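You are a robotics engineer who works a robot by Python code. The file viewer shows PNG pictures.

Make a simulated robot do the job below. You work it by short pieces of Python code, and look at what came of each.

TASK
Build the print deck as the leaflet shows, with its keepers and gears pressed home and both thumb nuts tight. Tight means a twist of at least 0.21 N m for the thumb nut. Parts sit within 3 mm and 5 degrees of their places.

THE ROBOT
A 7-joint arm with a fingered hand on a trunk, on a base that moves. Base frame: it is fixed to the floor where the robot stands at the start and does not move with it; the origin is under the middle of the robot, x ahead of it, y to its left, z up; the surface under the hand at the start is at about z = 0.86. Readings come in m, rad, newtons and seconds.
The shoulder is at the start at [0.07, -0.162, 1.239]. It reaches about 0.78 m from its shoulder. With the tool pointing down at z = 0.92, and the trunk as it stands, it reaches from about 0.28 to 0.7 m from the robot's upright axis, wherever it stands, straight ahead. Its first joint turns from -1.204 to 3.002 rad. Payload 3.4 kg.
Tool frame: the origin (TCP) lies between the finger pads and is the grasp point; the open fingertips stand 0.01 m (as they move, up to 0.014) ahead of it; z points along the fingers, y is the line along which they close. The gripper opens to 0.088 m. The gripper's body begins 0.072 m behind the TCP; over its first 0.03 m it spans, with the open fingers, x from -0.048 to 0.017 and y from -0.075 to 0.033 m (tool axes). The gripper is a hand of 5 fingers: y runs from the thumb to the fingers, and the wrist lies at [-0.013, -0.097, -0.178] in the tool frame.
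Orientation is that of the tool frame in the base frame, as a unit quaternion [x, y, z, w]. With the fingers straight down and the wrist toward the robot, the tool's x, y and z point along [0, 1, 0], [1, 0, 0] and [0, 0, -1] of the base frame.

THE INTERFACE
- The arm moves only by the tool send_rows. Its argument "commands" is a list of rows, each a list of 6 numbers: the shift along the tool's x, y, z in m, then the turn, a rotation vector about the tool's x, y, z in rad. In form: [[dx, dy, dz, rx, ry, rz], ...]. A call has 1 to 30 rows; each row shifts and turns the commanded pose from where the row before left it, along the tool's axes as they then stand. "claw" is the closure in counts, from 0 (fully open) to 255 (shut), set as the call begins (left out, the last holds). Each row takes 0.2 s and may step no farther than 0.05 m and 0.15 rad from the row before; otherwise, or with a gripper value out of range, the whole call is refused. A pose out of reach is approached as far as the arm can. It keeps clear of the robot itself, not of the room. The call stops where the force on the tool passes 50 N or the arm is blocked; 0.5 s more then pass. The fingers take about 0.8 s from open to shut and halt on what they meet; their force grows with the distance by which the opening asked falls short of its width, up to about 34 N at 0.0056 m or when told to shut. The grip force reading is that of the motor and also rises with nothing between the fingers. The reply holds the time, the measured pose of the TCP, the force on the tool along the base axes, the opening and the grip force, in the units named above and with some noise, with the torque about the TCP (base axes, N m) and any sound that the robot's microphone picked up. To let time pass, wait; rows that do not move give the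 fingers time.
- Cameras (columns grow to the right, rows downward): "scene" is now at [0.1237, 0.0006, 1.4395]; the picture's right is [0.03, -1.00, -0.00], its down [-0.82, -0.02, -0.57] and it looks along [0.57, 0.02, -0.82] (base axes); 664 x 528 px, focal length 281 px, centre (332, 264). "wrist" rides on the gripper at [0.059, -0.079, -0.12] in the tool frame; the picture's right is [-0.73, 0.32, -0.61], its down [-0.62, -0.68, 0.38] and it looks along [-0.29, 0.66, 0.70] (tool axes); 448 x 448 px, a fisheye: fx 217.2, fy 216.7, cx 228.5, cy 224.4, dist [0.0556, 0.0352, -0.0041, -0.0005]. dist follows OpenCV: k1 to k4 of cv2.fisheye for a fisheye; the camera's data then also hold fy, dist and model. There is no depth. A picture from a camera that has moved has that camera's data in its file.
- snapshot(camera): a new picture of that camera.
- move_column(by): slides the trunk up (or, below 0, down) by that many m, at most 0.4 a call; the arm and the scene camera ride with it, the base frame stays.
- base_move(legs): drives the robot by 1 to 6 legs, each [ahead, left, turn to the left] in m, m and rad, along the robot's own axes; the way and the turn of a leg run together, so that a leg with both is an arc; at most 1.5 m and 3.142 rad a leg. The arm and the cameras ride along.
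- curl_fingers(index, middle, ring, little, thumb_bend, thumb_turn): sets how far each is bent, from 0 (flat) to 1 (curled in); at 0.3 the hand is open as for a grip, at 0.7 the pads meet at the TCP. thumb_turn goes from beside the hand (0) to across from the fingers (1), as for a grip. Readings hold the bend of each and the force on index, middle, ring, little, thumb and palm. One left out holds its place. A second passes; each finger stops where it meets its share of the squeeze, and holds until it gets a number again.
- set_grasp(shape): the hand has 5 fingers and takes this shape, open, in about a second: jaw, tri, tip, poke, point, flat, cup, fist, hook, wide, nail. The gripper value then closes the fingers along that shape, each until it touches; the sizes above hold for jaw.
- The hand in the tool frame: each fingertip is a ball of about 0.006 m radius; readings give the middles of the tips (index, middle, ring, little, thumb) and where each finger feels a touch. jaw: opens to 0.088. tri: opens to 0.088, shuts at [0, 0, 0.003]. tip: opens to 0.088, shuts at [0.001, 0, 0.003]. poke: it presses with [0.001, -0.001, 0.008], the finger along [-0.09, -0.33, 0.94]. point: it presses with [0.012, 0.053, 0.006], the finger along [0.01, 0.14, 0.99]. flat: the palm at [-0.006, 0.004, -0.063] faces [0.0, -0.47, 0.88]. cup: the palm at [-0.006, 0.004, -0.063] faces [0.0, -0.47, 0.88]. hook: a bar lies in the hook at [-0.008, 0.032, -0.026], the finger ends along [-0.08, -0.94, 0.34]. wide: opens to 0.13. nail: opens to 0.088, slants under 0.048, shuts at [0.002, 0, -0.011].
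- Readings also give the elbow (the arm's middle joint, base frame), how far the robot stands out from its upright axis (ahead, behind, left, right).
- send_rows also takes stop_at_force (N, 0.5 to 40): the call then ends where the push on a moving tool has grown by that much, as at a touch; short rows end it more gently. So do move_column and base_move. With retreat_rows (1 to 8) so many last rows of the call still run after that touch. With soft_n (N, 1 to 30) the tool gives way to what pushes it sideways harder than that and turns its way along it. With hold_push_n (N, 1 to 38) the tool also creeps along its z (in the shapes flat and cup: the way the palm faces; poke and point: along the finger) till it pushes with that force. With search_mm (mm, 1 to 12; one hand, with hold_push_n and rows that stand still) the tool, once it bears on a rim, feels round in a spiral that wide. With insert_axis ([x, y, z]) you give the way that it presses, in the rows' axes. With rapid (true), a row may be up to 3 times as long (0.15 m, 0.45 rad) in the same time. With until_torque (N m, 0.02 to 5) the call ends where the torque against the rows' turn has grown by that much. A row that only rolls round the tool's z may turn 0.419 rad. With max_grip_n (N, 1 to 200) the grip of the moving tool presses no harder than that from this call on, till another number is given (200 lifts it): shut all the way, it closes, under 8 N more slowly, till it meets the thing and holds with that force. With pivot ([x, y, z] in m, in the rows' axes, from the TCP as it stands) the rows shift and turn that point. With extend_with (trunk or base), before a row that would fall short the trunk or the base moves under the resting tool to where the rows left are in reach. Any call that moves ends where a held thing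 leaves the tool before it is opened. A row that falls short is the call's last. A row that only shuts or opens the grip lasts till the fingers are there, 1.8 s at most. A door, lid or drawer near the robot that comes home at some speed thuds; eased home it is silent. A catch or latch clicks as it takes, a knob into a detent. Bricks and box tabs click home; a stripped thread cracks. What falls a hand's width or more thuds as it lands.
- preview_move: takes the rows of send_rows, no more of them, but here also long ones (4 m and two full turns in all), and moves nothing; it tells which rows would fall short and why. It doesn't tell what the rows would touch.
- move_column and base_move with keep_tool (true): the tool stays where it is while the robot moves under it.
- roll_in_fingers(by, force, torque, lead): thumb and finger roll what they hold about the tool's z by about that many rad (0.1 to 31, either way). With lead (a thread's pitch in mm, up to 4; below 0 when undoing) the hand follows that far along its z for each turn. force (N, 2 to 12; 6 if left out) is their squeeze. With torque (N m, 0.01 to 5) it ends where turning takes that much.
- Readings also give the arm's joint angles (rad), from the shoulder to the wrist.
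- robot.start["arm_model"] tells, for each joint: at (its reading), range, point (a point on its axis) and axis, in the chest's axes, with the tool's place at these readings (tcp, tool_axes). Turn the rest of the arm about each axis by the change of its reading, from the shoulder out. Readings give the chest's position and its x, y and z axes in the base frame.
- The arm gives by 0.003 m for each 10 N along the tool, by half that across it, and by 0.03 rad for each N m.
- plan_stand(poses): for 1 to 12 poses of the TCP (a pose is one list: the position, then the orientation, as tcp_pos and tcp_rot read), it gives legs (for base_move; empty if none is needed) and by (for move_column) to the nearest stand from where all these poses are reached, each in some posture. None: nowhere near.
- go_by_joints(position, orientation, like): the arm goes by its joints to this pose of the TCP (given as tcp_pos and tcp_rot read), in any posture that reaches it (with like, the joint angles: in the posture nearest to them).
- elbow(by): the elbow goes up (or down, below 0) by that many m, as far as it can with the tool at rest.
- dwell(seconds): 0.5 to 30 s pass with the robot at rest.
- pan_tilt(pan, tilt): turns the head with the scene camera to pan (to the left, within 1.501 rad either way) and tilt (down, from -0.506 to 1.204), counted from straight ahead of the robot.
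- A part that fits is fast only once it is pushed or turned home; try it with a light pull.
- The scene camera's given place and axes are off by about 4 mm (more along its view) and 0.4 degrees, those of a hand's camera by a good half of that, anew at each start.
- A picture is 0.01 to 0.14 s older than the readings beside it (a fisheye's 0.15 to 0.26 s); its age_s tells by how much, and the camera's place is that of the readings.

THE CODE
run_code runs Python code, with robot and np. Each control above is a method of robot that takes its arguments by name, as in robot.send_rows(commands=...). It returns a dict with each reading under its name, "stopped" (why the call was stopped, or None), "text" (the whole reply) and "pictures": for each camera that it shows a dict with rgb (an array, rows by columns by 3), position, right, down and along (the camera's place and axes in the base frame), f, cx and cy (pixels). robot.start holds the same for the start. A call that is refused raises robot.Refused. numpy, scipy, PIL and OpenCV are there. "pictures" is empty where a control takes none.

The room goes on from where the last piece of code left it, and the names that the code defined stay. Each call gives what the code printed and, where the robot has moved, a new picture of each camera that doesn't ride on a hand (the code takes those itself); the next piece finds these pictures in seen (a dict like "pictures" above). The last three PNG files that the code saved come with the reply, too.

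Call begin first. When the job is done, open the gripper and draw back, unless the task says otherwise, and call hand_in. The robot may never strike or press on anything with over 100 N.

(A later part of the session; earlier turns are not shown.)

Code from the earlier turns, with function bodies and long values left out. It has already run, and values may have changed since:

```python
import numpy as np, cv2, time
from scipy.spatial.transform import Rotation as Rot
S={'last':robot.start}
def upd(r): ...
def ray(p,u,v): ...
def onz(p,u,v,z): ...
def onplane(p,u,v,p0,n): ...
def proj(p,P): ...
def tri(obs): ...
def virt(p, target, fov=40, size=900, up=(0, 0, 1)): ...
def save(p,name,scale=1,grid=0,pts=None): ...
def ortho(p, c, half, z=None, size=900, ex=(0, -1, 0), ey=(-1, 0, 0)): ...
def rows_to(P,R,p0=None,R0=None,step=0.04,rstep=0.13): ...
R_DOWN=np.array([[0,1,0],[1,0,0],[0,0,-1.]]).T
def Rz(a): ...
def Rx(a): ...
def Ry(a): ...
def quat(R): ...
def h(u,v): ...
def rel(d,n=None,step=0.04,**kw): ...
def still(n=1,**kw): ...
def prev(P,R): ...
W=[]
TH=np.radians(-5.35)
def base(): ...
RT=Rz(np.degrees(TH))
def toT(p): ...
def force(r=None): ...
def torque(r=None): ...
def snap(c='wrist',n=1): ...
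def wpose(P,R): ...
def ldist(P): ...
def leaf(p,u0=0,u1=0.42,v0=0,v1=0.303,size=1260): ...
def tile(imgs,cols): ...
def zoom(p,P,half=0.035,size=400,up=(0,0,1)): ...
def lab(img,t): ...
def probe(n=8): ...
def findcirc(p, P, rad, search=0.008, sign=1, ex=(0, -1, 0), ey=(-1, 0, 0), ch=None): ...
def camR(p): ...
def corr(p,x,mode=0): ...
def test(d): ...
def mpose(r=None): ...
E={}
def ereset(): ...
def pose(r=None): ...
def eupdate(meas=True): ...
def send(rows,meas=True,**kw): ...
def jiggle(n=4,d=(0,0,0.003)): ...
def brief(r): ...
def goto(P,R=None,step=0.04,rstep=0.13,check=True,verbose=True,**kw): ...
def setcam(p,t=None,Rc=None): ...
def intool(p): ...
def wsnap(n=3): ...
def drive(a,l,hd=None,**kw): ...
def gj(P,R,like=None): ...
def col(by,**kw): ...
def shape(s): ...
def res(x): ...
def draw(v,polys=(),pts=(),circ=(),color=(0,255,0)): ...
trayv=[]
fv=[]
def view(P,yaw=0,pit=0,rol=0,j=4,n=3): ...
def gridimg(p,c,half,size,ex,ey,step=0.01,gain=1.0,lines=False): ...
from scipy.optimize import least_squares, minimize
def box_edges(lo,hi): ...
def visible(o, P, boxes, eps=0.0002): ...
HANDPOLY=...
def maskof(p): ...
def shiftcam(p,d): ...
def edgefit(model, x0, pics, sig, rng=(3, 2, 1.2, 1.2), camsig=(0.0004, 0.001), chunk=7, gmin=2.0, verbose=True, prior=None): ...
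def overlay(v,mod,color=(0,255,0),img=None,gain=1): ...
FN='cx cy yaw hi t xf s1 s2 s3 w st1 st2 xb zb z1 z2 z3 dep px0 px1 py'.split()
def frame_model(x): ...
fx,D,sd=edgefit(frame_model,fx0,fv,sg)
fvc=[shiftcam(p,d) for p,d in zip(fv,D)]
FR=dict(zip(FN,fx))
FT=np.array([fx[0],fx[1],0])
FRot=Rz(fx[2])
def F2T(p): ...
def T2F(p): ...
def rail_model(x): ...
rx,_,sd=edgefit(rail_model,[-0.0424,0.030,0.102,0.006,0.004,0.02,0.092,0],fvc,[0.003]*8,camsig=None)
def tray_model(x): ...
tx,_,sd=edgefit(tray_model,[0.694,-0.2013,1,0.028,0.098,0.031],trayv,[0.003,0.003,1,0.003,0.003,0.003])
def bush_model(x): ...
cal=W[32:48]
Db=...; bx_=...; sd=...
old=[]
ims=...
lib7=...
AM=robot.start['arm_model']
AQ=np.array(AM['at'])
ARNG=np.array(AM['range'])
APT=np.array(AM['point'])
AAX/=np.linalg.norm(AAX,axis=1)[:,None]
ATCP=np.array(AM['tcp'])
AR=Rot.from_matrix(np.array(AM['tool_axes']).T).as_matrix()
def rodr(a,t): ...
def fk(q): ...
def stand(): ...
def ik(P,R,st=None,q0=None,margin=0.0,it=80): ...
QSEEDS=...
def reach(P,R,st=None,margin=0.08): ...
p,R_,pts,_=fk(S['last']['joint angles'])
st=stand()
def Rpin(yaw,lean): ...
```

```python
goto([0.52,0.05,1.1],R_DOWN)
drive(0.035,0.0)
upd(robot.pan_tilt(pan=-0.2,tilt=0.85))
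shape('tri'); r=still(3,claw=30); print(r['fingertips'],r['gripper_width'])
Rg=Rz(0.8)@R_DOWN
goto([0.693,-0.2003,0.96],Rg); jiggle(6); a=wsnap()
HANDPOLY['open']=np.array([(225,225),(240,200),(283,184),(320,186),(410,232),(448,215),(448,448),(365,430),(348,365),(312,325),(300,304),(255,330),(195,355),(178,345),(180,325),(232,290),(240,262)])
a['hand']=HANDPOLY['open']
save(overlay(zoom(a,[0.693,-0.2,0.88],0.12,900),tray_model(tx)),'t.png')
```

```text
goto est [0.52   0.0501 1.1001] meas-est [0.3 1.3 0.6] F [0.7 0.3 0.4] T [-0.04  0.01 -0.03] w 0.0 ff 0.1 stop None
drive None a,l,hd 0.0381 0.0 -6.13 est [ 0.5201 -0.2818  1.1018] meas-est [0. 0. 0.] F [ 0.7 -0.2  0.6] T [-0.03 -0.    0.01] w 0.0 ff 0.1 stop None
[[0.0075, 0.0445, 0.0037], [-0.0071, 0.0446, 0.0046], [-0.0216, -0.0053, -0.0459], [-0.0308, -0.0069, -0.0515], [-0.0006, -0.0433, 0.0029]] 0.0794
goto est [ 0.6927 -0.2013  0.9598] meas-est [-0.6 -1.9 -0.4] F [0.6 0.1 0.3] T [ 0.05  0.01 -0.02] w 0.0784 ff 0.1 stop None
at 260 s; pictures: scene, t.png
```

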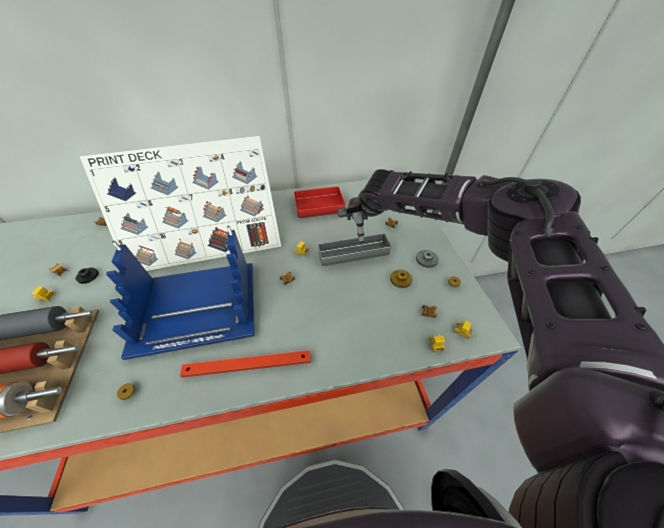

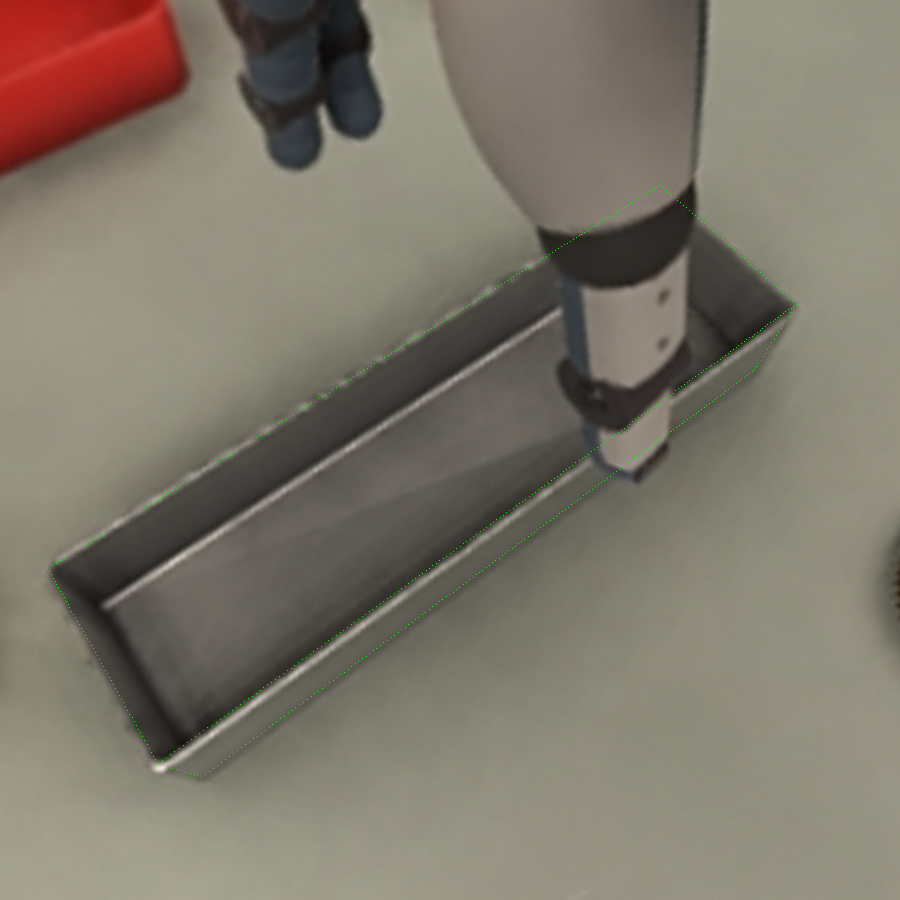

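```python
def info(r=None):
    r=r or S['last']
    return brief(r)+'\n   tips %s\n   ff %s touch %s'%(np.array(r['fingertips'])[[0,1,4]].tolist(),r['finger forces'],r.get('touch'))
def extra(r):
    skip=('clock','tcp_','contact_force','torque','gripper_w','finger_force','shape','bend','finger forces','fingertips','touch','joint','elbow','trunk','robot x','stands','chest','head')
    return ' | '.join(l for l in r['text'].split('\n') if not l.startswith(skip))
goto([0.6922,-0.2003,0.905],Rg)
r=goto([0.6922,-0.2003,0.884],Rg,step=0.007,stop_at_force=3)
r=still(4,claw=255,max_grip_n=14); print(info(r),extra(r))
r=rel([0,0,0.03],n=4); print(info(r),extra(r))
r=still(4); print(brief(r),extra(r))
a=wsnap(); a['hand']=HANDPOLY['open']
save(a,'w.png',2)
```

```text
goto est [ 0.6922 -0.2004  0.9051] meas-est [-0.  -1.   0.9] F [-0.6  0.7  0.1] T [-0.01 -0.    0.01] w 0.0783 ff 0.0 stop None
goto est [ 0.6922 -0.2003  0.8839] meas-est [-0.1  0.2 -0.9] F [-0.2 -0.2  0.8] T [-0.01 -0.   -0.03] w 0.0783 ff 0.0 stop None
est [ 0.6922 -0.2003  0.8839] meas-est [ 0.2  0.1 -0.9] F [ 0.4 -0.3 -0.3] T [ 0.   -0.01  0.  ] w 0.0517 ff 13.6 stop None
   tips [[0.0066, 0.0325, 0.0029], [-0.0071, 0.0324, 0.0027], [0.0013, -0.0327, 0.0028]]
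   ff [6.2, 7.3, 0.0, 0.1, 13.5, 0.0] touch [[0.008, 0.0285, 0.0038], [-0.0068, 0.0284, 0.0031], None, None, [0.0012, -0.0296, 0.003]] mean force: [0.19, -0.2, 0.04]
est [ 0.6921 -0.2003  0.9138] meas-est [-0.6 -0.4 -0.8] F [ 0.2  0.  -2.2] T [-0.01 -0.01  0.  ] w 0.0521 ff 14.3 stop None
   tips [[0.0066, 0.0325, 0.0029], [-0.0071, 0.0324, 0.0027], [0.0013, -0.0327, 0.0028]]
   ff [5.5, 7.7, 0.1, 0.1, 13.1, 0.0] touch [[0.0064, 0.0293, 0.0031], [-0.0068, 0.0292, 0.003], None, None, [0.0015, -0.0293, 0.0034]] 
est [ 0.6921 -0.2003  0.9138] meas-est [-0.3 -0.3 -0.5] F [ 0.7 -0.1 -2.2] T [-0.01 -0.    0.  ] w 0.0521 ff 14.5 stop None mean force: [-0.18, 0.11, -2.34]
at 267 s; pictures: scene, w.png
```

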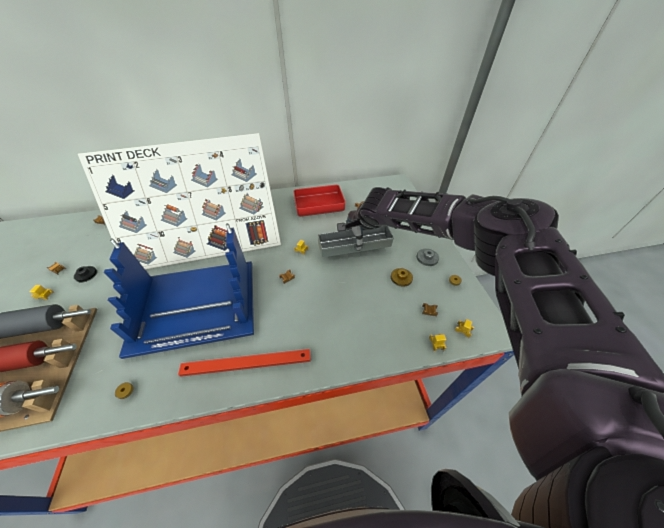

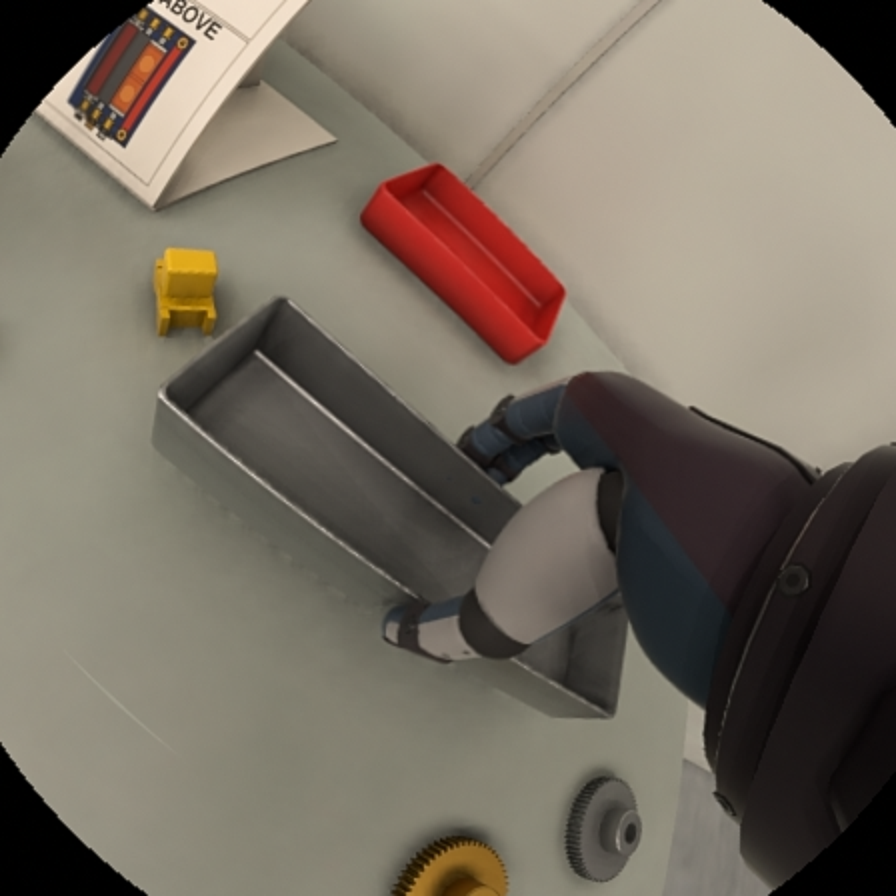

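```python
held0=a
E['F0']=np.array([0,0,-2.3])
goto([0.66,-0.2,1.0],Rg); goto([0.48,-0.15,1.03],R_DOWN)
drive(0.035,0.32)
upd(robot.pan_tilt(pan=-0.15,tilt=0.95))
Pt=F2T([-0.0426,0.0,0.99]); Rf=FRot@R_DOWN
goto([0.48,Pt[1],1.0],Rf); goto(Pt,Rf); goto([Pt[0],Pt[1],0.93],Rf); jiggle(6)
a=wsnap(); a['hand']=HANDPOLY['open']
print(np.abs(a['rgb'][160:230,90:200].astype(float)-held0['rgb'][160:230,90:200]).mean())
def posed(base_mod,T0,R0):
    Ed,bx=base_mod[:2]
    def m(x): return Ed,bx,np.array(T0)+x[:3],Rot.from_rotvec(x[3:6]).as_matrix()@R0
    return m
lo,hi=(-0.0275,-0.0975,0),(0.0275,0.0975,0.0335)
traym=(box_edges(lo,hi),[(lo,hi)])
tm=posed(traym,[0,0,0.024],R_DOWN.T)
x,_,sd=edgefit(tm,np.zeros(6),[intool(a),intool(held0)],[0.002]*3+[0.03]*3,camsig=None); print(x,sd)
fm=posed(frame_model(fx),FT,FRot)
xf,_,sd=edgefit(fm,np.zeros(6),[a],[0.002]*3+[0.001]*3,camsig=None); print(xf,sd)
v=zoom(a,[Pt[0],Pt[1],0.9],0.14,1000)
p,R=pose(); Ed,bx,T,Rm=tm(x)
img=overlay(v,(Ed,bx,p+R@T,R@Rm),gain=1.4); img=overlay(v,rail_model(rx),(255,0,0),img); save(img,'t.png')
print('tray centre in frame',T2F(p+R@T),np.degrees(Rot.from_matrix(FRot.T@R@Rm).as_rotvec()))
```

```text
goto est [ 0.6601 -0.2001  0.9999] meas-est [ 1.4 -1.5 -1.6] F [ 0.5 -0.8 -1.8] T [ 0.01 -0.01  0.  ] w 0.0521 ff 13.6 stop None
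goto est [ 0.4801 -0.1502  1.0301] meas-est [ 0.6 -2.   0.8] F [ 0.6  0.4 -1.8] T [ 0.   -0.01 -0.06] w 0.0521 ff 14.4 stop None
drive None a,l,hd 0.0248 0.3145 -5.44 est [0.4744 0.1688 1.0298] meas-est [0. 0. 0.] F [-0.   0.5 -2.1] T [-0.01 -0.    0.01] w 0.0531 ff 14.3 stop None
goto est [0.4799 0.2276 1.0003] meas-est [-0.2 -0.1  0.4] F [-0.1 -0.  -2.2] T [ 0.01  0.05 -0.02] w 0.053 ff 13.9 stop None
goto est [0.5447 0.2281 0.9896] meas-est [ 0.6  0.9 -0.7] F [ 0.2  0.1 -2.6] T [ 0.01  0.01 -0.01] w 0.0531 ff 14.0 stop None
goto est [0.5442 0.2275 0.9301] meas-est [-0.5 -0.5  0.5] F [ 0.4 -0.2 -2.9] T [ 0.01 -0.03  0.02] w 0.0529 ff 13.5 stop None
17.046666666666667
edgefit n 62 rms 0.67
[-0.0001 -0.002  -0.0016  0.0185  0.0163  0.0064] [0.0001 0.0002 0.0002 0.0042 0.0033 0.0019]
edgefit n 152 rms 0.53
[ 0.0004  0.0025  0.0014  0.0022  0.0004 -0.0003] [0.0007 0.0006 0.0001 0.0006 0.0007 0.0006]
tray centre in frame [-0.0449 -0.0006  0.9076] [ 0.8601  1.1266 -0.5537]
at 280 s; pictures: scene, t.png
```

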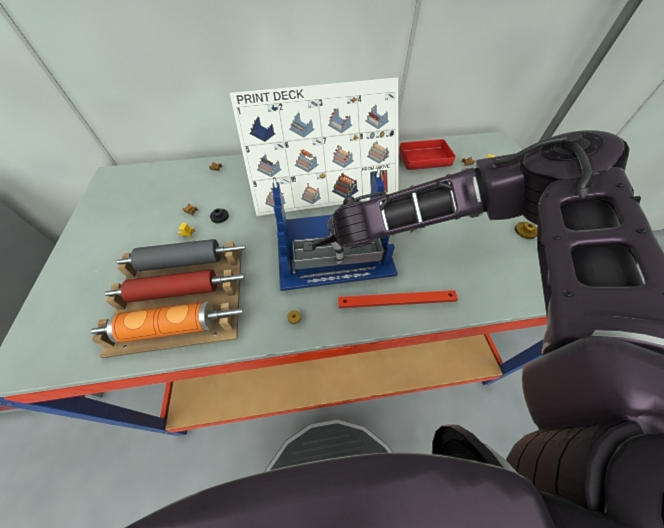

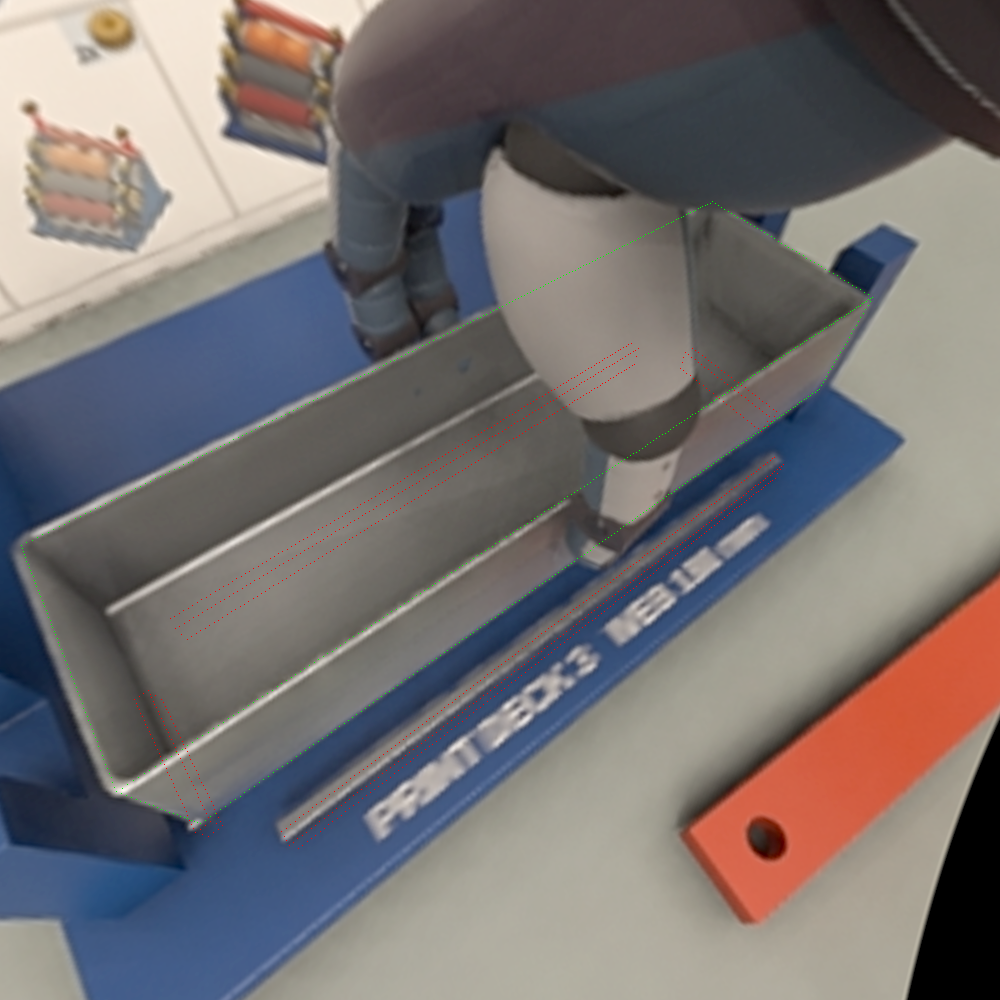

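```python
Pt=F2T([-0.0426+0.001,0.0003,0.91]); goto(Pt,Rz(0.2)@Rf)
r=rel([0,0,-0.018],n=9,stop_at_force=3.5); print(info(r),extra(r))
```

```text
goto est [0.5454 0.228  0.9099] meas-est [ 0.2 -0.1 -1.1] F [-0.4  1.  -2.1] T [ 0.03  0.   -0.01] w 0.0521 ff 13.8 stop None
est [0.5448 0.2274 0.8982] meas-est [0. 0. 0.] F [ 0.   0.  -1.6] T [-0.02  0.03  0.02] w 0.0514 ff 14.6 stop stopped in row 8: the force on the tool changed by as much as was asked; the commanded pose now lies on the row's line, as far along as the tool got
   tips [[0.0085, 0.0315, 0.003], [-0.0075, 0.0314, 0.0035], [0.0011, -0.035, 0.0028]]
   ff [5.5, 8.1, 0.0, 0.0, 13.7, 0.1] touch [[0.009, 0.0277, 0.0027], [-0.0072, 0.0277, 0.004], None, None, [0.0011, -0.0304, 0.0033]] stopped in row 8: the force on the tool changed by as much as was asked; the commanded pose now lies on the row's line, as far along as the tool got
at 283 s; pictures: scene
```

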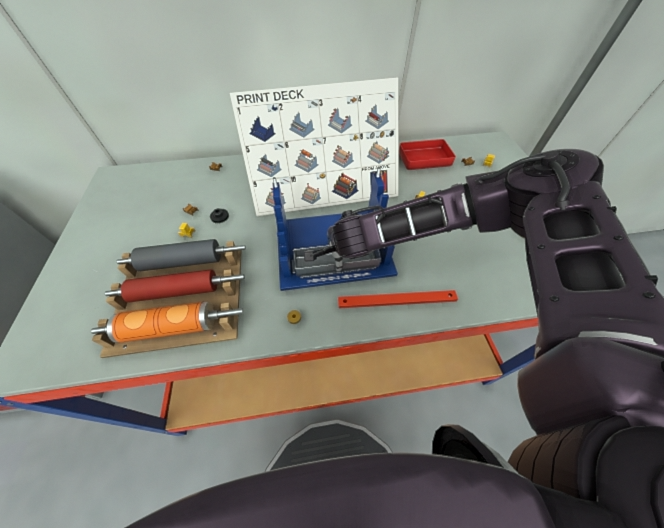

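```python
r=rel([0,0,-0.0015]); r=still(2); print(info(r),extra(r))
E['F0']=0
r=still(4,claw=50); print(info(r))
r=rel([0,0,0.06],n=5); jiggle(4)
a=wsnap(); a['hand']=HANDPOLY['open']
goto([0.60,0.17,0.99],R_DOWN); jiggle(4); b=wsnap(); b['hand']=HANDPOLY['open']
def tray2(x):
    lo,hi=(-x[3],-x[4],FR['zb']),(x[3],x[4],FR['zb']+x[5])
    return box_edges(lo,hi)[1::2][:0]+[e for e in box_edges(lo,hi) if e[0][2]>0.88 or e[1][2]>0.88],[(lo,hi)],F2T([x[0],x[1],0]),Rz(x[2])@FRot
x,_,sd=edgefit(tray2,[-0.0426,0,0,0.0275,0.0975,0.0335],[a,b],[0.003,0.003,1,0.001,0.001,0.001]); print(x,sd)
v=zoom(b,F2T([-0.0426,0,0.88]),0.13,1100,up=(1,0,0))
save(overlay(v,tray2(x),gain=1.4),'t.png')
```

```text
est [0.5448 0.2274 0.8967] meas-est [-0.   0.1  1.4] F [0.5 0.2 1.9] T [ 0.01  0.05 -0.02] w 0.0514 ff 14.0 stop None
   tips [[0.0085, 0.0315, 0.003], [-0.0078, 0.0321, 0.0032], [0.0011, -0.035, 0.0028]]
   ff [5.5, 8.1, 0.0, 0.0, 13.7, 0.0] touch [[0.0082, 0.028, 0.0026], [-0.007, 0.0276, 0.0029], None, None, [0.001, -0.0297, 0.0026]] mean force: [0.17, -0.55, 1.1]
est [0.545  0.2277 0.8968] meas-est [0.3 0.3 0.2] F [-0.4 -0.2 -0.7] T [ 0.01 -0.01  0.01] w 0.0721 ff 0.1 stop None
   tips [[0.0072, 0.0406, 0.003], [-0.0068, 0.0411, 0.0034], [0.0003, -0.0433, 0.0032]]
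   ff [0.1, 0.1, 0.0, 0.0, 0.1, 0.1] touch None
goto est [0.6001 0.1699 0.9898] meas-est [ 1.  -0.9 -1.1] F [-0.2 -0.7  0.2] T [ 0.   -0.02  0.01] w 0.0721 ff 0.0 stop None
edgefit n 49 rms 0.67
[-0.042  -0.0008 -0.3724  0.0285  0.0999  0.0351] [0.0004 0.0004 0.1036 0.0002 0.0004 0.0008]
at 293 s; pictures: scene, t.png
```

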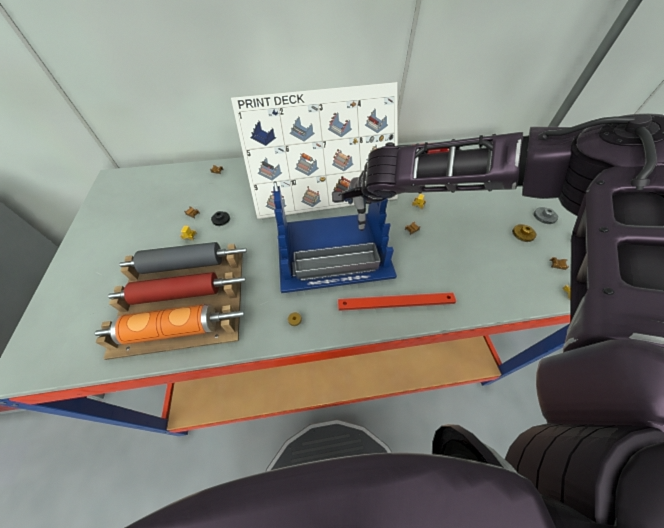

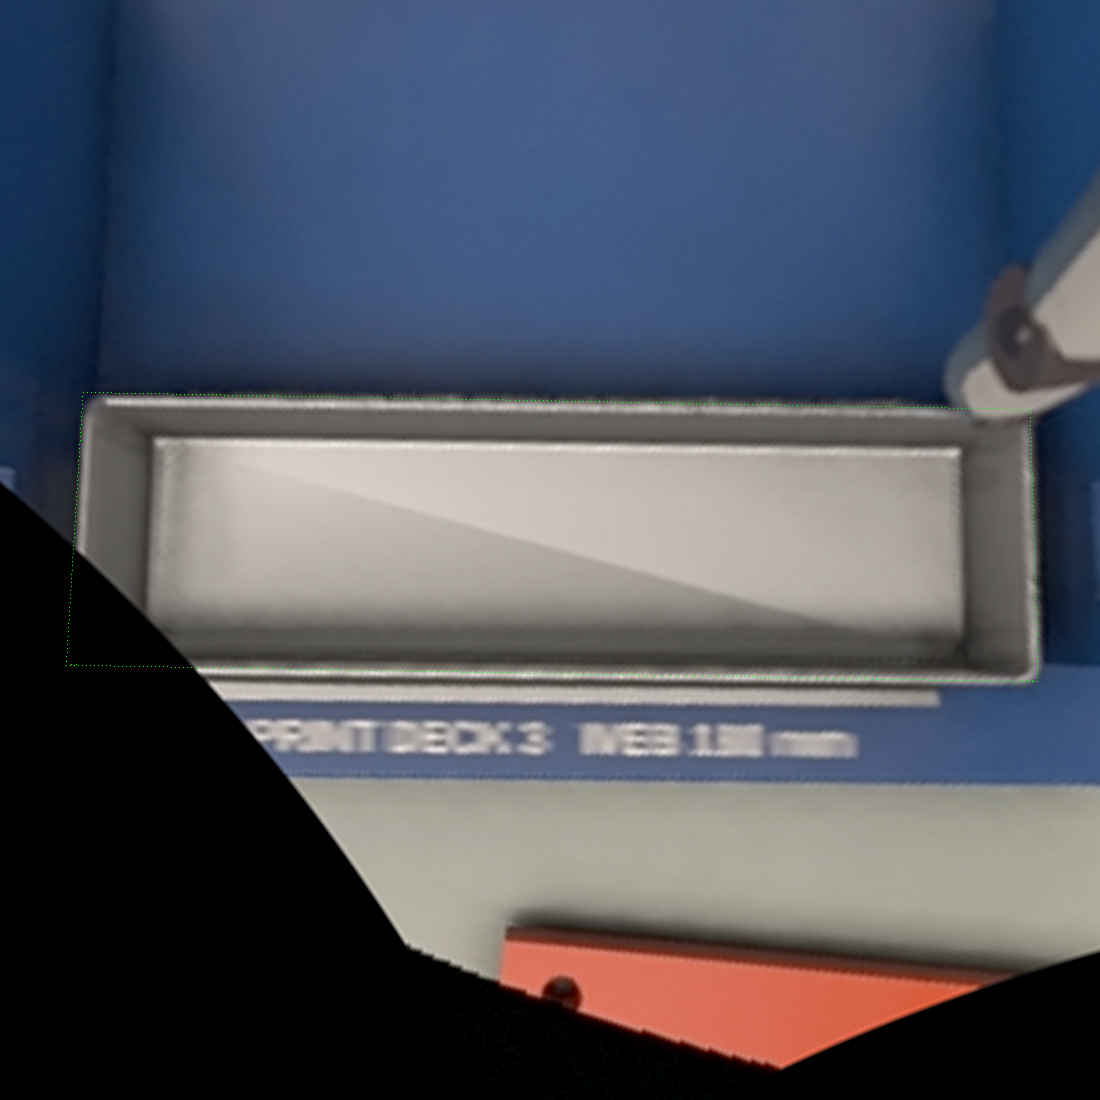

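```python
lib8=r'''
BUSH=bush_model([0,0,0,0.0237,0.0237,0.0334,0.0034,0.012,0])[:2]
def warm(img):
    f=img.astype(float); return np.clip(((f[...,0]-f[...,2])/(f.sum(2)+20)-0.13)/0.14,0,1)
def sil(v,boxes,T,Rm):
    m=np.zeros(v['rgb'].shape[:2],np.uint8)
    for lo,hi in boxes:
        c=np.array([[x,y,z] for x in (lo[0],hi[0]) for y in (lo[1],hi[1]) for z in (lo[2],hi[2])])
        uv=proj(v,c@Rm.T+T); cv2.fillConvexPoly(m,cv2.convexHull(np.round(uv*16).astype(np.int32)),255,cv2.LINE_AA,4)
    return m/255.
def locate(mod,P,pics,zc=0.866,half=0.04,yaw=None,show='t.png',z0=0.86):
    P=np.array([P[0],P[1],zc]); 
    if yaw is None:
        v=zoom(pics[0],P,half,200,up=(1,0,0.01)); m=warm(v['rgb'])
        n,lb,stt,cen=cv2.connectedComponentsWithStats((m>0.5).astype(np.uint8))
        ok=[i for i in range(1,n) if stt[i,4]>400]; i=min(ok,key=lambda i:np.linalg.norm(cen[i]-100))
        m=m*cv2.dilate((lb==i).astype(np.uint8),np.ones((5,5))); P=onz(v,*cen[i],zc)
        f=lambda x:np.abs(sil(v,mod[1],np.array([x[0],x[1],z0]),Rz(x[2]))-m).sum()
        best=None
        for y in sorted(range(0,180,10),key=lambda y:f([P[0],P[1],y]))[:3]:
            x0=np.array([P[0],P[1],y]); s=minimize(f,x0,method='Nelder-Mead',options=dict(initial_simplex=x0+np.vstack([np.zeros(3),np.diag([0.002,0.002,5])]),xatol=1e-4,fatol=1,maxfev=150))
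            if best is None or s.fun<best.fun: best=s
        x0=best.x
    else: x0=[P[0],P[1],yaw]
    mm=lambda x:(mod[0],mod[1],np.array([x[0],x[1],z0]),Rz(x[2]))
    x,D,sd=edgefit(mm,x0,pics,[0.003,0.003,5],rng=(2,1.2,1.2),camsig=(0.0003,0.0007) if len(pics)>1 else None,verbose=False)
    if show: save(tile([overlay(zoom(shiftcam(p,d),[x[0],x[1],zc],0.03,400,up=(1,0,0.01)),mm(x)) for p,d in zip(pics,D)],min(4,len(pics))),show)
    ax=(x[2]+90+90)%180-90
    print('locate',np.round(x0,4),'->',x.round(4),'axis',round(ax,1),'sd',sd.round(4))
    return np.array([x[0],x[1],ax])
'''
open('lib8.py','w').write(lib8); exec(lib8)
b1=locate(BUSH,[0.633,-0.002],[W[73],W[65],W[72],W[75]])
```

```text
locate [  0.6391  -0.0013 114.2686] -> [  0.6386  -0.0013 114.6022] axis 24.6 sd [0.0002 0.0003 0.4554]
at 293 s; pictures: t.png
```

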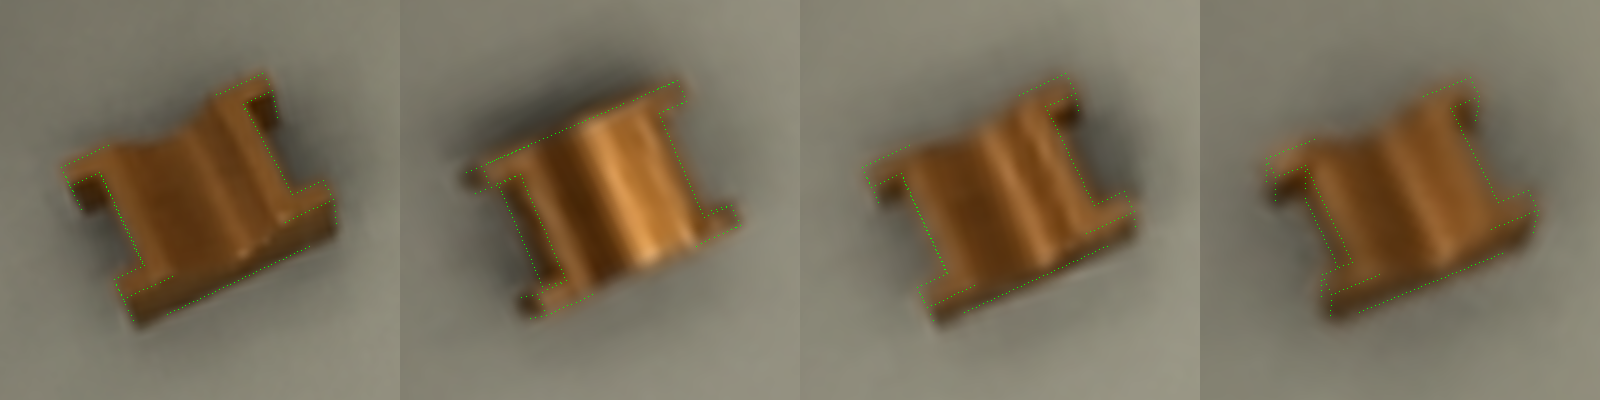

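```python
GZ=np.array([0,0,0.003])
def claw_for(w): return int(round(255*(1-w/0.088)))
def gog(G,R,**kw): return goto(np.array(G)-R@GZ,R,**kw)
def gpos(): 
    p,R=pose(); return p+R@GZ
HANDPOLY['tip']=np.array([(222,236),(236,208),(283,184),(320,186),(410,232),(448,215),(448,448),(365,430),(348,365),(312,325),(300,304),(250,310),(215,308),(200,295),(210,280),(232,270),(238,255)])
def tsnap(n=3,hand='tip'):
    a=wsnap(n); a['hand']=HANDPOLY[hand]; return a
goto([0.58,0.2,1.08],R_DOWN); goto([0.58,0.0,1.08],R_DOWN)
shape('tip'); r=still(3,claw=claw_for(0.04)); print(info(r))
Rg=Rpin(b1[2],0)
gog([b1[0],b1[1],0.91],Rg); jiggle(4); a=tsnap()
b1=locate(BUSH,b1,[a],yaw=b1[2]+90)
im=a['rgb'].copy(); cv2.polylines(im,[HANDPOLY['tip'].astype(np.int32)],True,(0,255,0)); save(im,'w.png',2)
```

```text
goto est [0.5799 0.2001 1.08  ] meas-est [-0.6  0.5 -0.4] F [-0.5  0.7  0. ] T [-0.02  0.03  0.01] w 0.0721 ff 0.1 stop None
goto est [0.5799 0.0001 1.0802] meas-est [-0.9  0.4  2.1] F [-0.3  1.2 -0.4] T [-0.03  0.01 -0.02] w 0.0721 ff 0.1 stop None
est [0.5799 0.0001 1.0802] meas-est [-1.   0.2  2.1] F [-0.2 -0.3 -0.2] T [-0.    0.02  0.01] w 0.0398 ff 0.0 stop None
   tips [[-0.0001, 0.0255, 0.0035], [-0.0077, -0.0029, -0.0395], [0.0002, -0.027, 0.0012]]
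   ff [0.1, 0.0, 0.0, 0.0, 0.0, 0.0] touch None
goto est [ 0.6384 -0.0015  0.913 ] meas-est [-1.3 -0.7  0.3] F [-0.1 -0.  -0.4] T [-0.02 -0.   -0.04] w 0.0395 ff 0.0 stop None
locate [  0.6386  -0.0013 114.6022] -> [  0.6379  -0.0021 113.4398] axis 23.4 sd [0.0002 0.0002 0.7621]
at 302 s; pictures: scene, t.png, w.png
```

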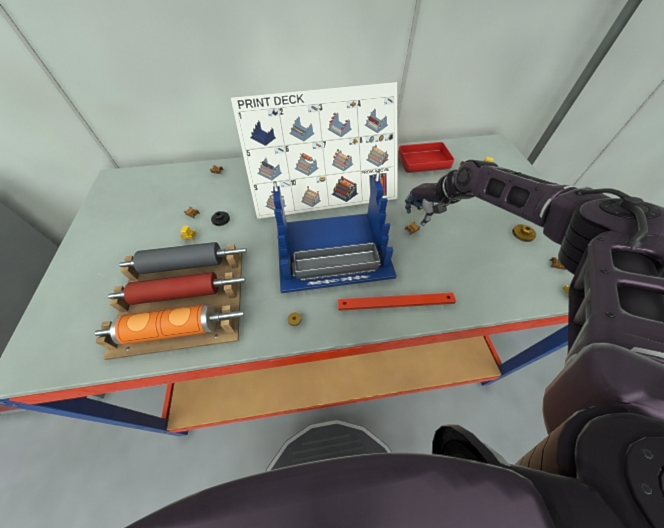

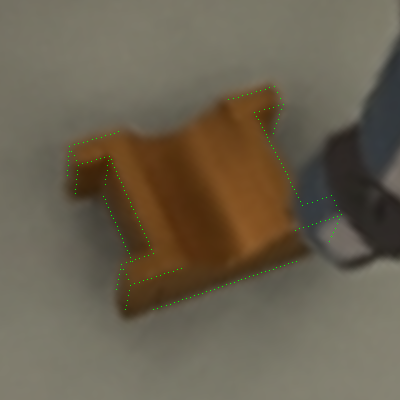

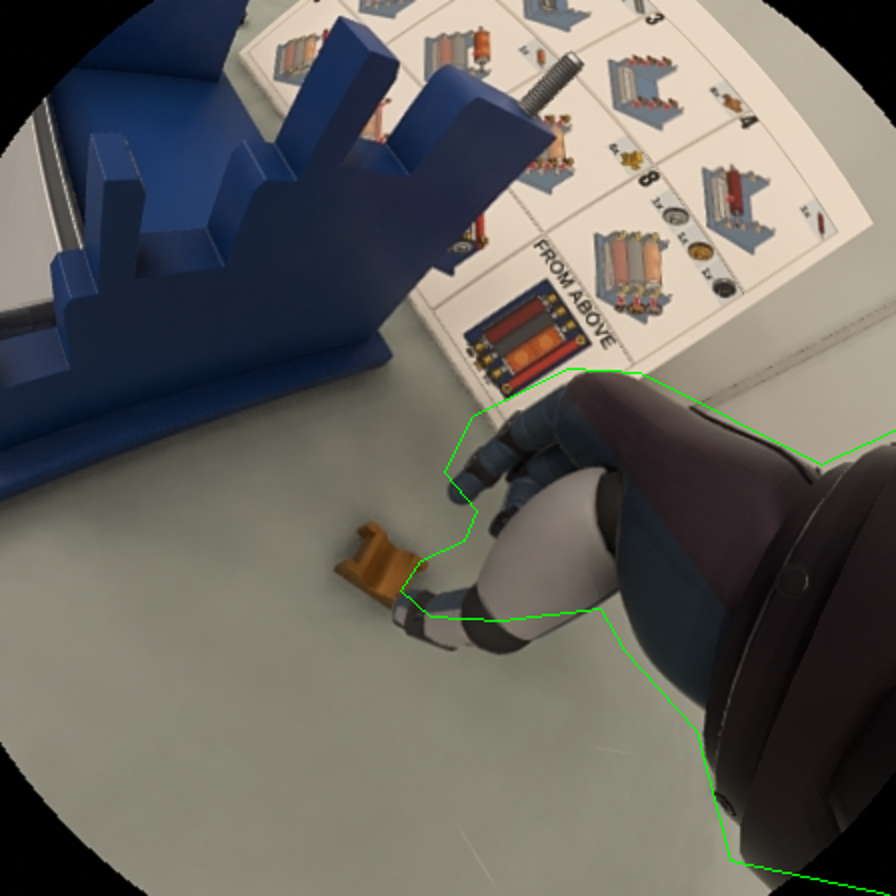

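```python
b1=np.array([0.6382,-0.0017,24.0]); Rg=Rpin(b1[2],0)
gog([b1[0],b1[1],0.88],Rg)
r=gog([b1[0],b1[1],0.8682],Rg,step=0.004,stop_at_force=2)
r=still(4,claw=255,max_grip_n=8); print(info(r),extra(r)); a=tsnap()
r=rel([0,0,0.024],n=3); r=still(3); print(info(r),extra(r)); b=tsnap()
def heldmod(mod,lean,zc):
    R=Rpin(90,lean); return posed(mod,GZ+R.T@np.array([0,0,-zc]),R.T)
hm=heldmod(BUSH,0,0.0082)
save(tile([overlay(zoom(intool(c),[0,0,0.003],0.03,600,up=(0,0,-1)),hm(np.zeros(6)),gain=1.3) for c in (a,b)],2),'t.png')
```

```text
goto est [ 0.6381 -0.0017  0.883 ] meas-est [-0.6 -0.1  0.3] F [-0.1 -1.   0.4] T [-0.04 -0.   -0.01] w 0.0395 ff 0.0 stop None
goto est [ 0.6382 -0.0017  0.8711] meas-est [ 0.2  0.5 -1.5] F [0.1 0.6 0. ] T [-0.03 -0.01  0.  ] w 0.0395 ff 0.0 stop None
est [ 0.6382 -0.0017  0.8711] meas-est [-0.1  0.3 -1.3] F [ 0.5 -0.6  0.2] T [ 0.01 -0.01 -0.03] w 0.0209 ff 2.9 stop None
   tips [[0.0006, 0.0148, 0.0038], [-0.0064, -0.0033, -0.0453], [-0.001, -0.017, 0.0019]]
   ff [3.3, 0.1, 0.1, 0.0, 3.6, 0.1] touch [[0.0016, 0.0115, 0.0038], None, None, None, [0.0008, -0.013, 0.0032]] mean force: [0.08, -0.06, 0.51]
est [ 0.6378 -0.0009  0.8861] meas-est [-0.3 -0.2  0. ] F [-0.3  0.3 -0.2] T [ 0.03 -0.02  0.02] w 0.0 ff 8.5 stop None
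   tips [[0.0037, 0.0033, 0.0037], [-0.0067, -0.0029, -0.0459], [-0.0002, -0.0045, 0.002]]
   ff [0.0, 0.0, 0.1, 0.0, 0.0, 0.1] touch None mean force: [0.19, 0.01, -0.1]
at 308 s; pictures: scene, t.png
```

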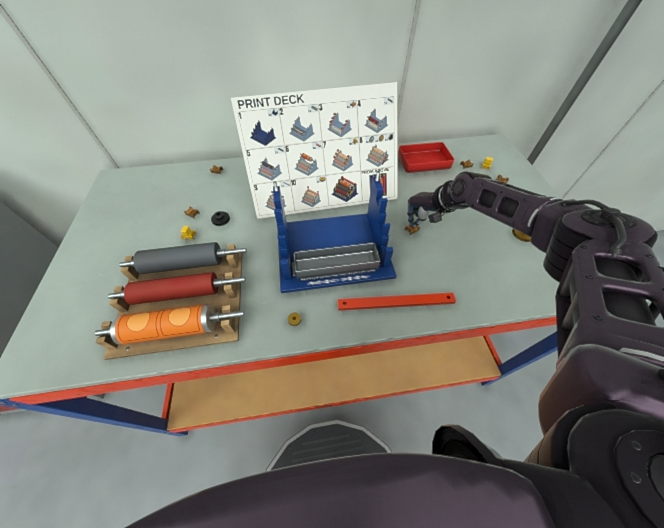

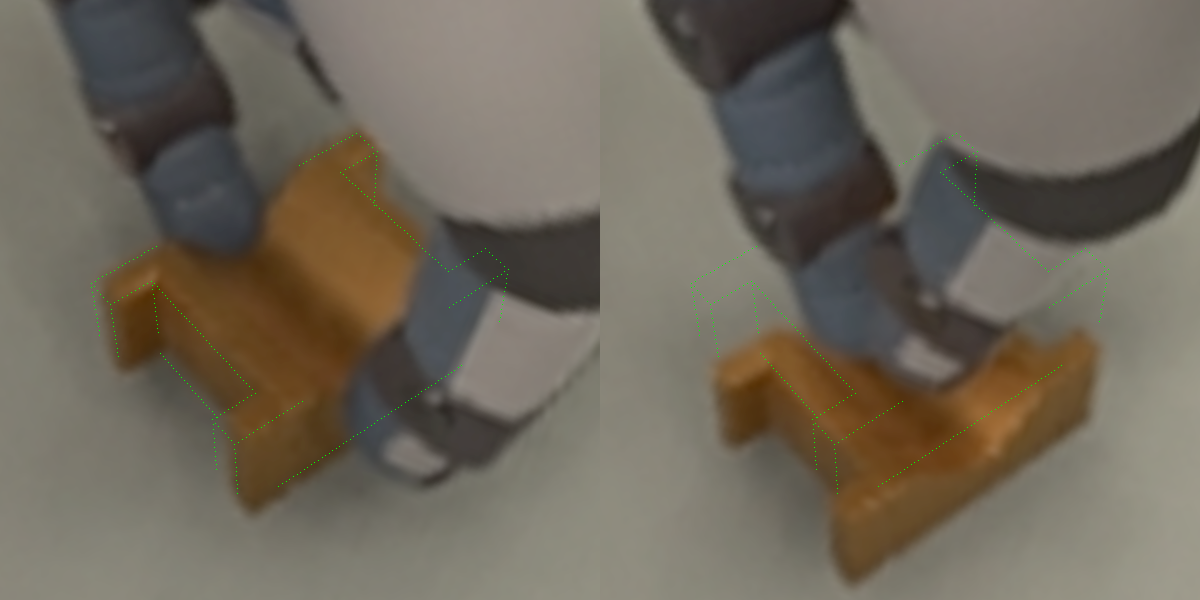

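```python
rel([0,0,0.03]); r=still(3,claw=claw_for(0.05)); print(info(r))
HANDPOLY['tip']=np.array([(220,244),(236,208),(283,184),(320,186),(410,232),(448,215),(448,448),(365,430),(348,365),(312,325),(300,304),(255,330),(212,328),(193,310),(198,294),(232,288),(240,262)])
rel([0.0,-0.02,0]); jiggle(4); a=tsnap()
b1=locate(BUSH,b1,[a])
p,R=b1,None
ax=np.array([np.cos(np.radians(b1[2])),np.sin(np.radians(b1[2])),0]); lat=np.array([-ax[1],ax[0],0])
c=np.array([b1[0],b1[1],0.866])-0.0118*ax
im=ortho(a,c,(0.02,0.012),size=800,ex=-lat,ey=(0,0,-1)); im=np.clip(255*(im/255.)**(1/1.5),0,255).astype(np.uint8); im=np.ascontiguousarray(im)
for z in range(0,13,2): im[int((0.878-0.86-z/1000)*20000)-0 if z else 360,::8]=(0,255,0)
save(im,'e.png')
```

```text
est [ 0.6383 -0.0017  0.9165] meas-est [ 0.6 -0.3  0.1] F [ 0.3 -0.3  0.1] T [0.07 0.01 0.  ] w 0.0497 ff 0.1 stop None
   tips [[-0.0004, 0.031, 0.0038], [-0.0074, -0.0032, -0.0403], [-0.0003, -0.0314, 0.0023]]
   ff [0.0, 0.1, 0.0, 0.0, 0.0, 0.0] touch None
locate [  0.6379  -0.0018 114.9389] -> [  0.6374  -0.0015 115.205 ] axis 25.2 sd [0.0001 0.0001 0.5128]
at 313 s; pictures: scene, t.png, e.png
```

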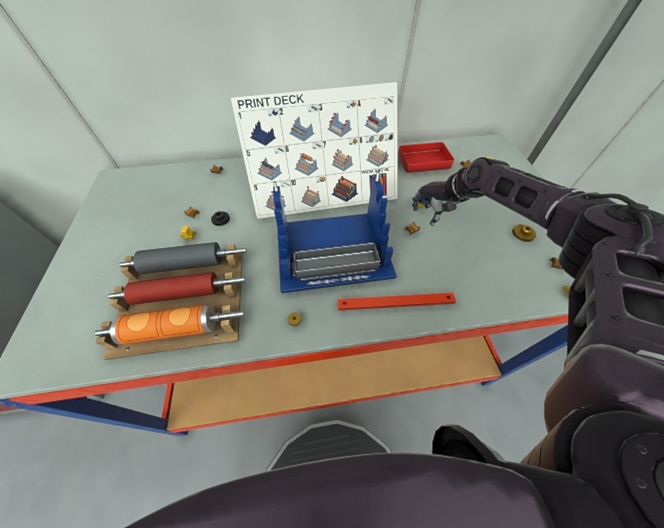

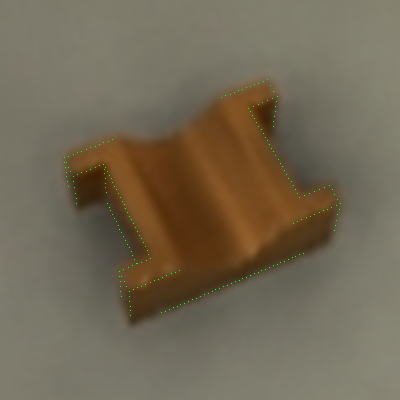

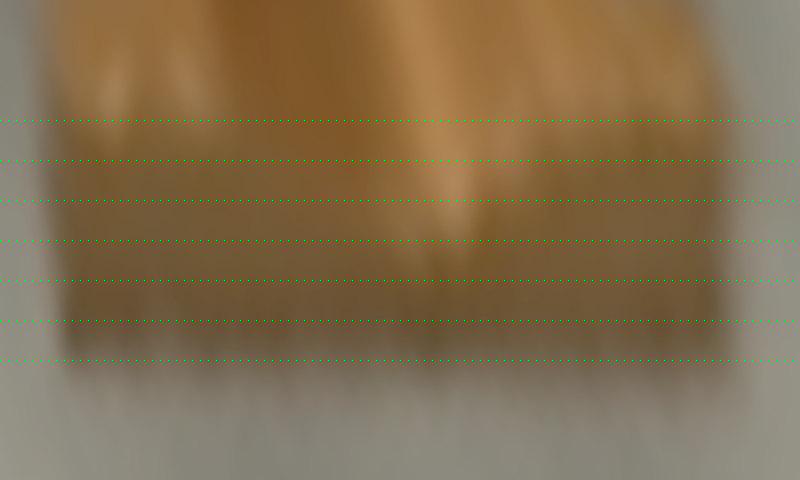

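```python
def dirs(a):
    ax=np.array([np.cos(np.radians(a)),np.sin(np.radians(a)),0]); return ax,np.array([-ax[1],ax[0],0])
def grip(F,n=8,tol=0.75):
    for i in range(n):
        r=still(3,claw=255,max_grip_n=F)
        if r['finger_force']>tol*F: break
    return r
OFF=0.010
ax,lat=dirs(b1[2]); Rg=Rpin(b1[2],0); G=np.array([b1[0],b1[1],0.8678])+OFF*lat
still(2,claw=claw_for(0.04))
gog(G+[0,0,0.015],Rg)
r=gog(G,Rg,step=0.004,stop_at_force=2)
r=grip(10); print(info(r),extra(r)); a=tsnap()
r=rel([0,0,0.016],n=4); print(extra(r)); r=still(3); print(info(r),extra(r)); b=tsnap()
def heldmod(mod,lean,zc,off=0):
    R=Rpin(90,lean); return posed(mod,GZ+R.T@np.array([off,0,-zc]),R.T)
hm=heldmod(BUSH,0,0.0078,OFF)
save(tile([overlay(zoom(intool(c),[0,0,0.003],0.03,600,up=(0,0,-1)),hm(np.zeros(6)),gain=1.3) for c in (a,b)],2),'t.png')
```

```text
goto est [0.6331 0.0074 0.8859] meas-est [-0.4 -1.   0.7] F [0.2 0.  0.3] T [-0.01  0.01  0.  ] w 0.0396 ff 0.0 stop None
goto est [0.6331 0.0076 0.8707] meas-est [-0.5  0.9 -0.9] F [ 0.1 -0.1  0.8] T [ 0.03 -0.01  0.  ] w 0.0395 ff 0.0 stop None
est [0.6331 0.0076 0.8707] meas-est [-0.5  0.9 -1. ] F [0.4 0.3 0. ] T [ 0.03  0.02 -0.02] w 0.02 ff 9.7 stop None
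   tips [[-0.0004, 0.0142, 0.0034], [-0.0074, -0.0031, -0.0464], [-0.0006, -0.017, 0.0021]]
   ff [9.0, 0.1, 0.0, 0.0, 8.9, 0.0] touch [[-0.0003, 0.0108, 0.0032], None, None, None, [0.0004, -0.013, 0.0019]] mean force: [-0.02, -0.23, 0.24]

est [0.633  0.0076 0.8866] meas-est [-0.8 -0.1 -1.4] F [-0.2  0.3 -1.8] T [-0.04  0.01  0.03] w 0.02 ff 9.9 stop None
   tips [[-0.0004, 0.0142, 0.0034], [-0.0082, -0.0028, -0.0484], [-0.0006, -0.017, 0.0021]]
   ff [9.0, 0.0, 0.0, 0.1, 9.1, 0.1] touch [[0.0001, 0.0112, 0.0032], None, None, None, [0.0002, -0.0129, 0.0022]] mean force: [-0.24, 0.19, -0.7]
at 320 s; pictures: scene, t.png
```

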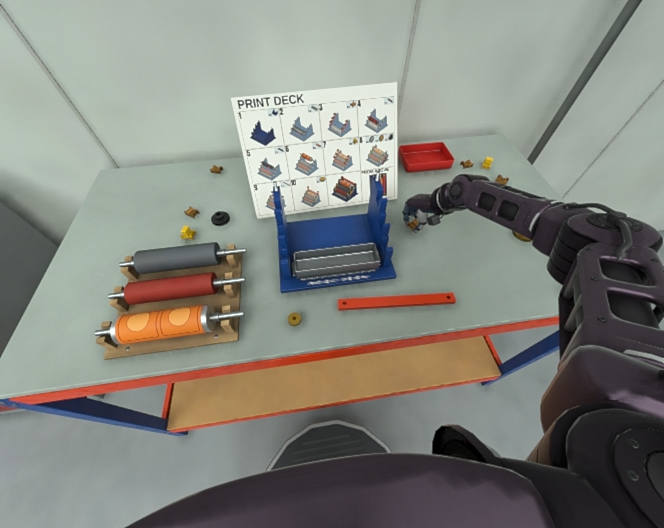

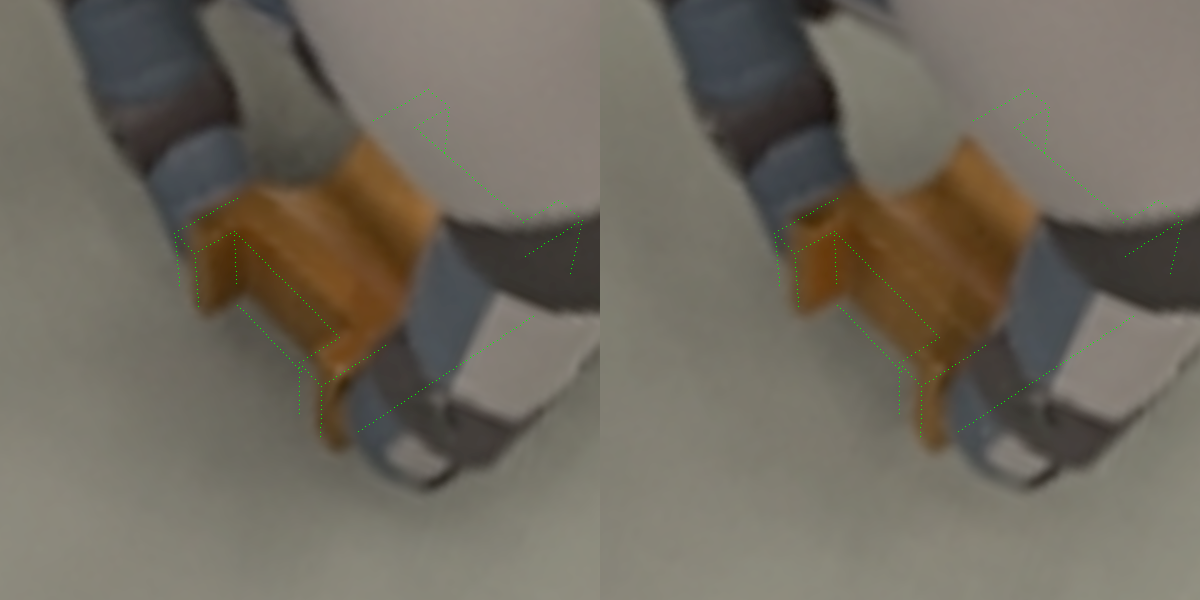

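```python
def putdown(G,R,wopen=0.04,up=0.03):
    gog(np.array(G)+[0,0,0.012],R,verbose=False)
    gog(np.array(G)+[0,0,0.0003],R,step=0.003,stop_at_force=3,verbose=False); print('put',brief(S['last']))
    r=still(3,claw=claw_for(wopen)); rel([0,0,up],n=3); print(extra(r))
rel([0,0,0.03])
STG=np.array([0.57,-0.01,0.8678])
gog(STG+[0,0,0.04],Rpin(80,0))
putdown(STG,Rpin(80,0))
LEAN=-25
ax,lat=dirs(80); b1=np.array([*(STG-OFF*lat)[:2],80])
Rg=Rpin(80,LEAN)
gog(STG+[0,0,0.04]-0.025*lat,Rg); jiggle(2); a=tsnap()
b1=locate(BUSH,b1,[a])
save(a,'w.png',2)
```

```text
goto est [ 0.57   -0.0099  0.9108] meas-est [ 0.2  0.9 -0.4] F [ 0.8  0.3 -1.4] T [0.   0.   0.03] w 0.0199 ff 10.0 stop None
put est [ 0.57   -0.0101  0.8711] meas-est [ 0.4 -0.6  0.2] F [-0.6 -0.9 -0.3] T [-0.01  0.02  0.  ] w 0.0199 ff 9.9 stop None
mean force: [-0.27, 0.09, -0.19]
goto est [ 0.5934 -0.0141  0.9105] meas-est [-0.2  0.3  0.3] F [-0.4 -0.4  0.2] T [ 0.03 -0.03  0.02] w 0.04 ff 0.1 stop None
locate [  0.5829  -0.0125 171.6059] -> [  0.5825  -0.0124 171.021 ] axis 81.0 sd [0.0002 0.0001 0.5023]
at 330 s; pictures: scene, t.png, w.png
```

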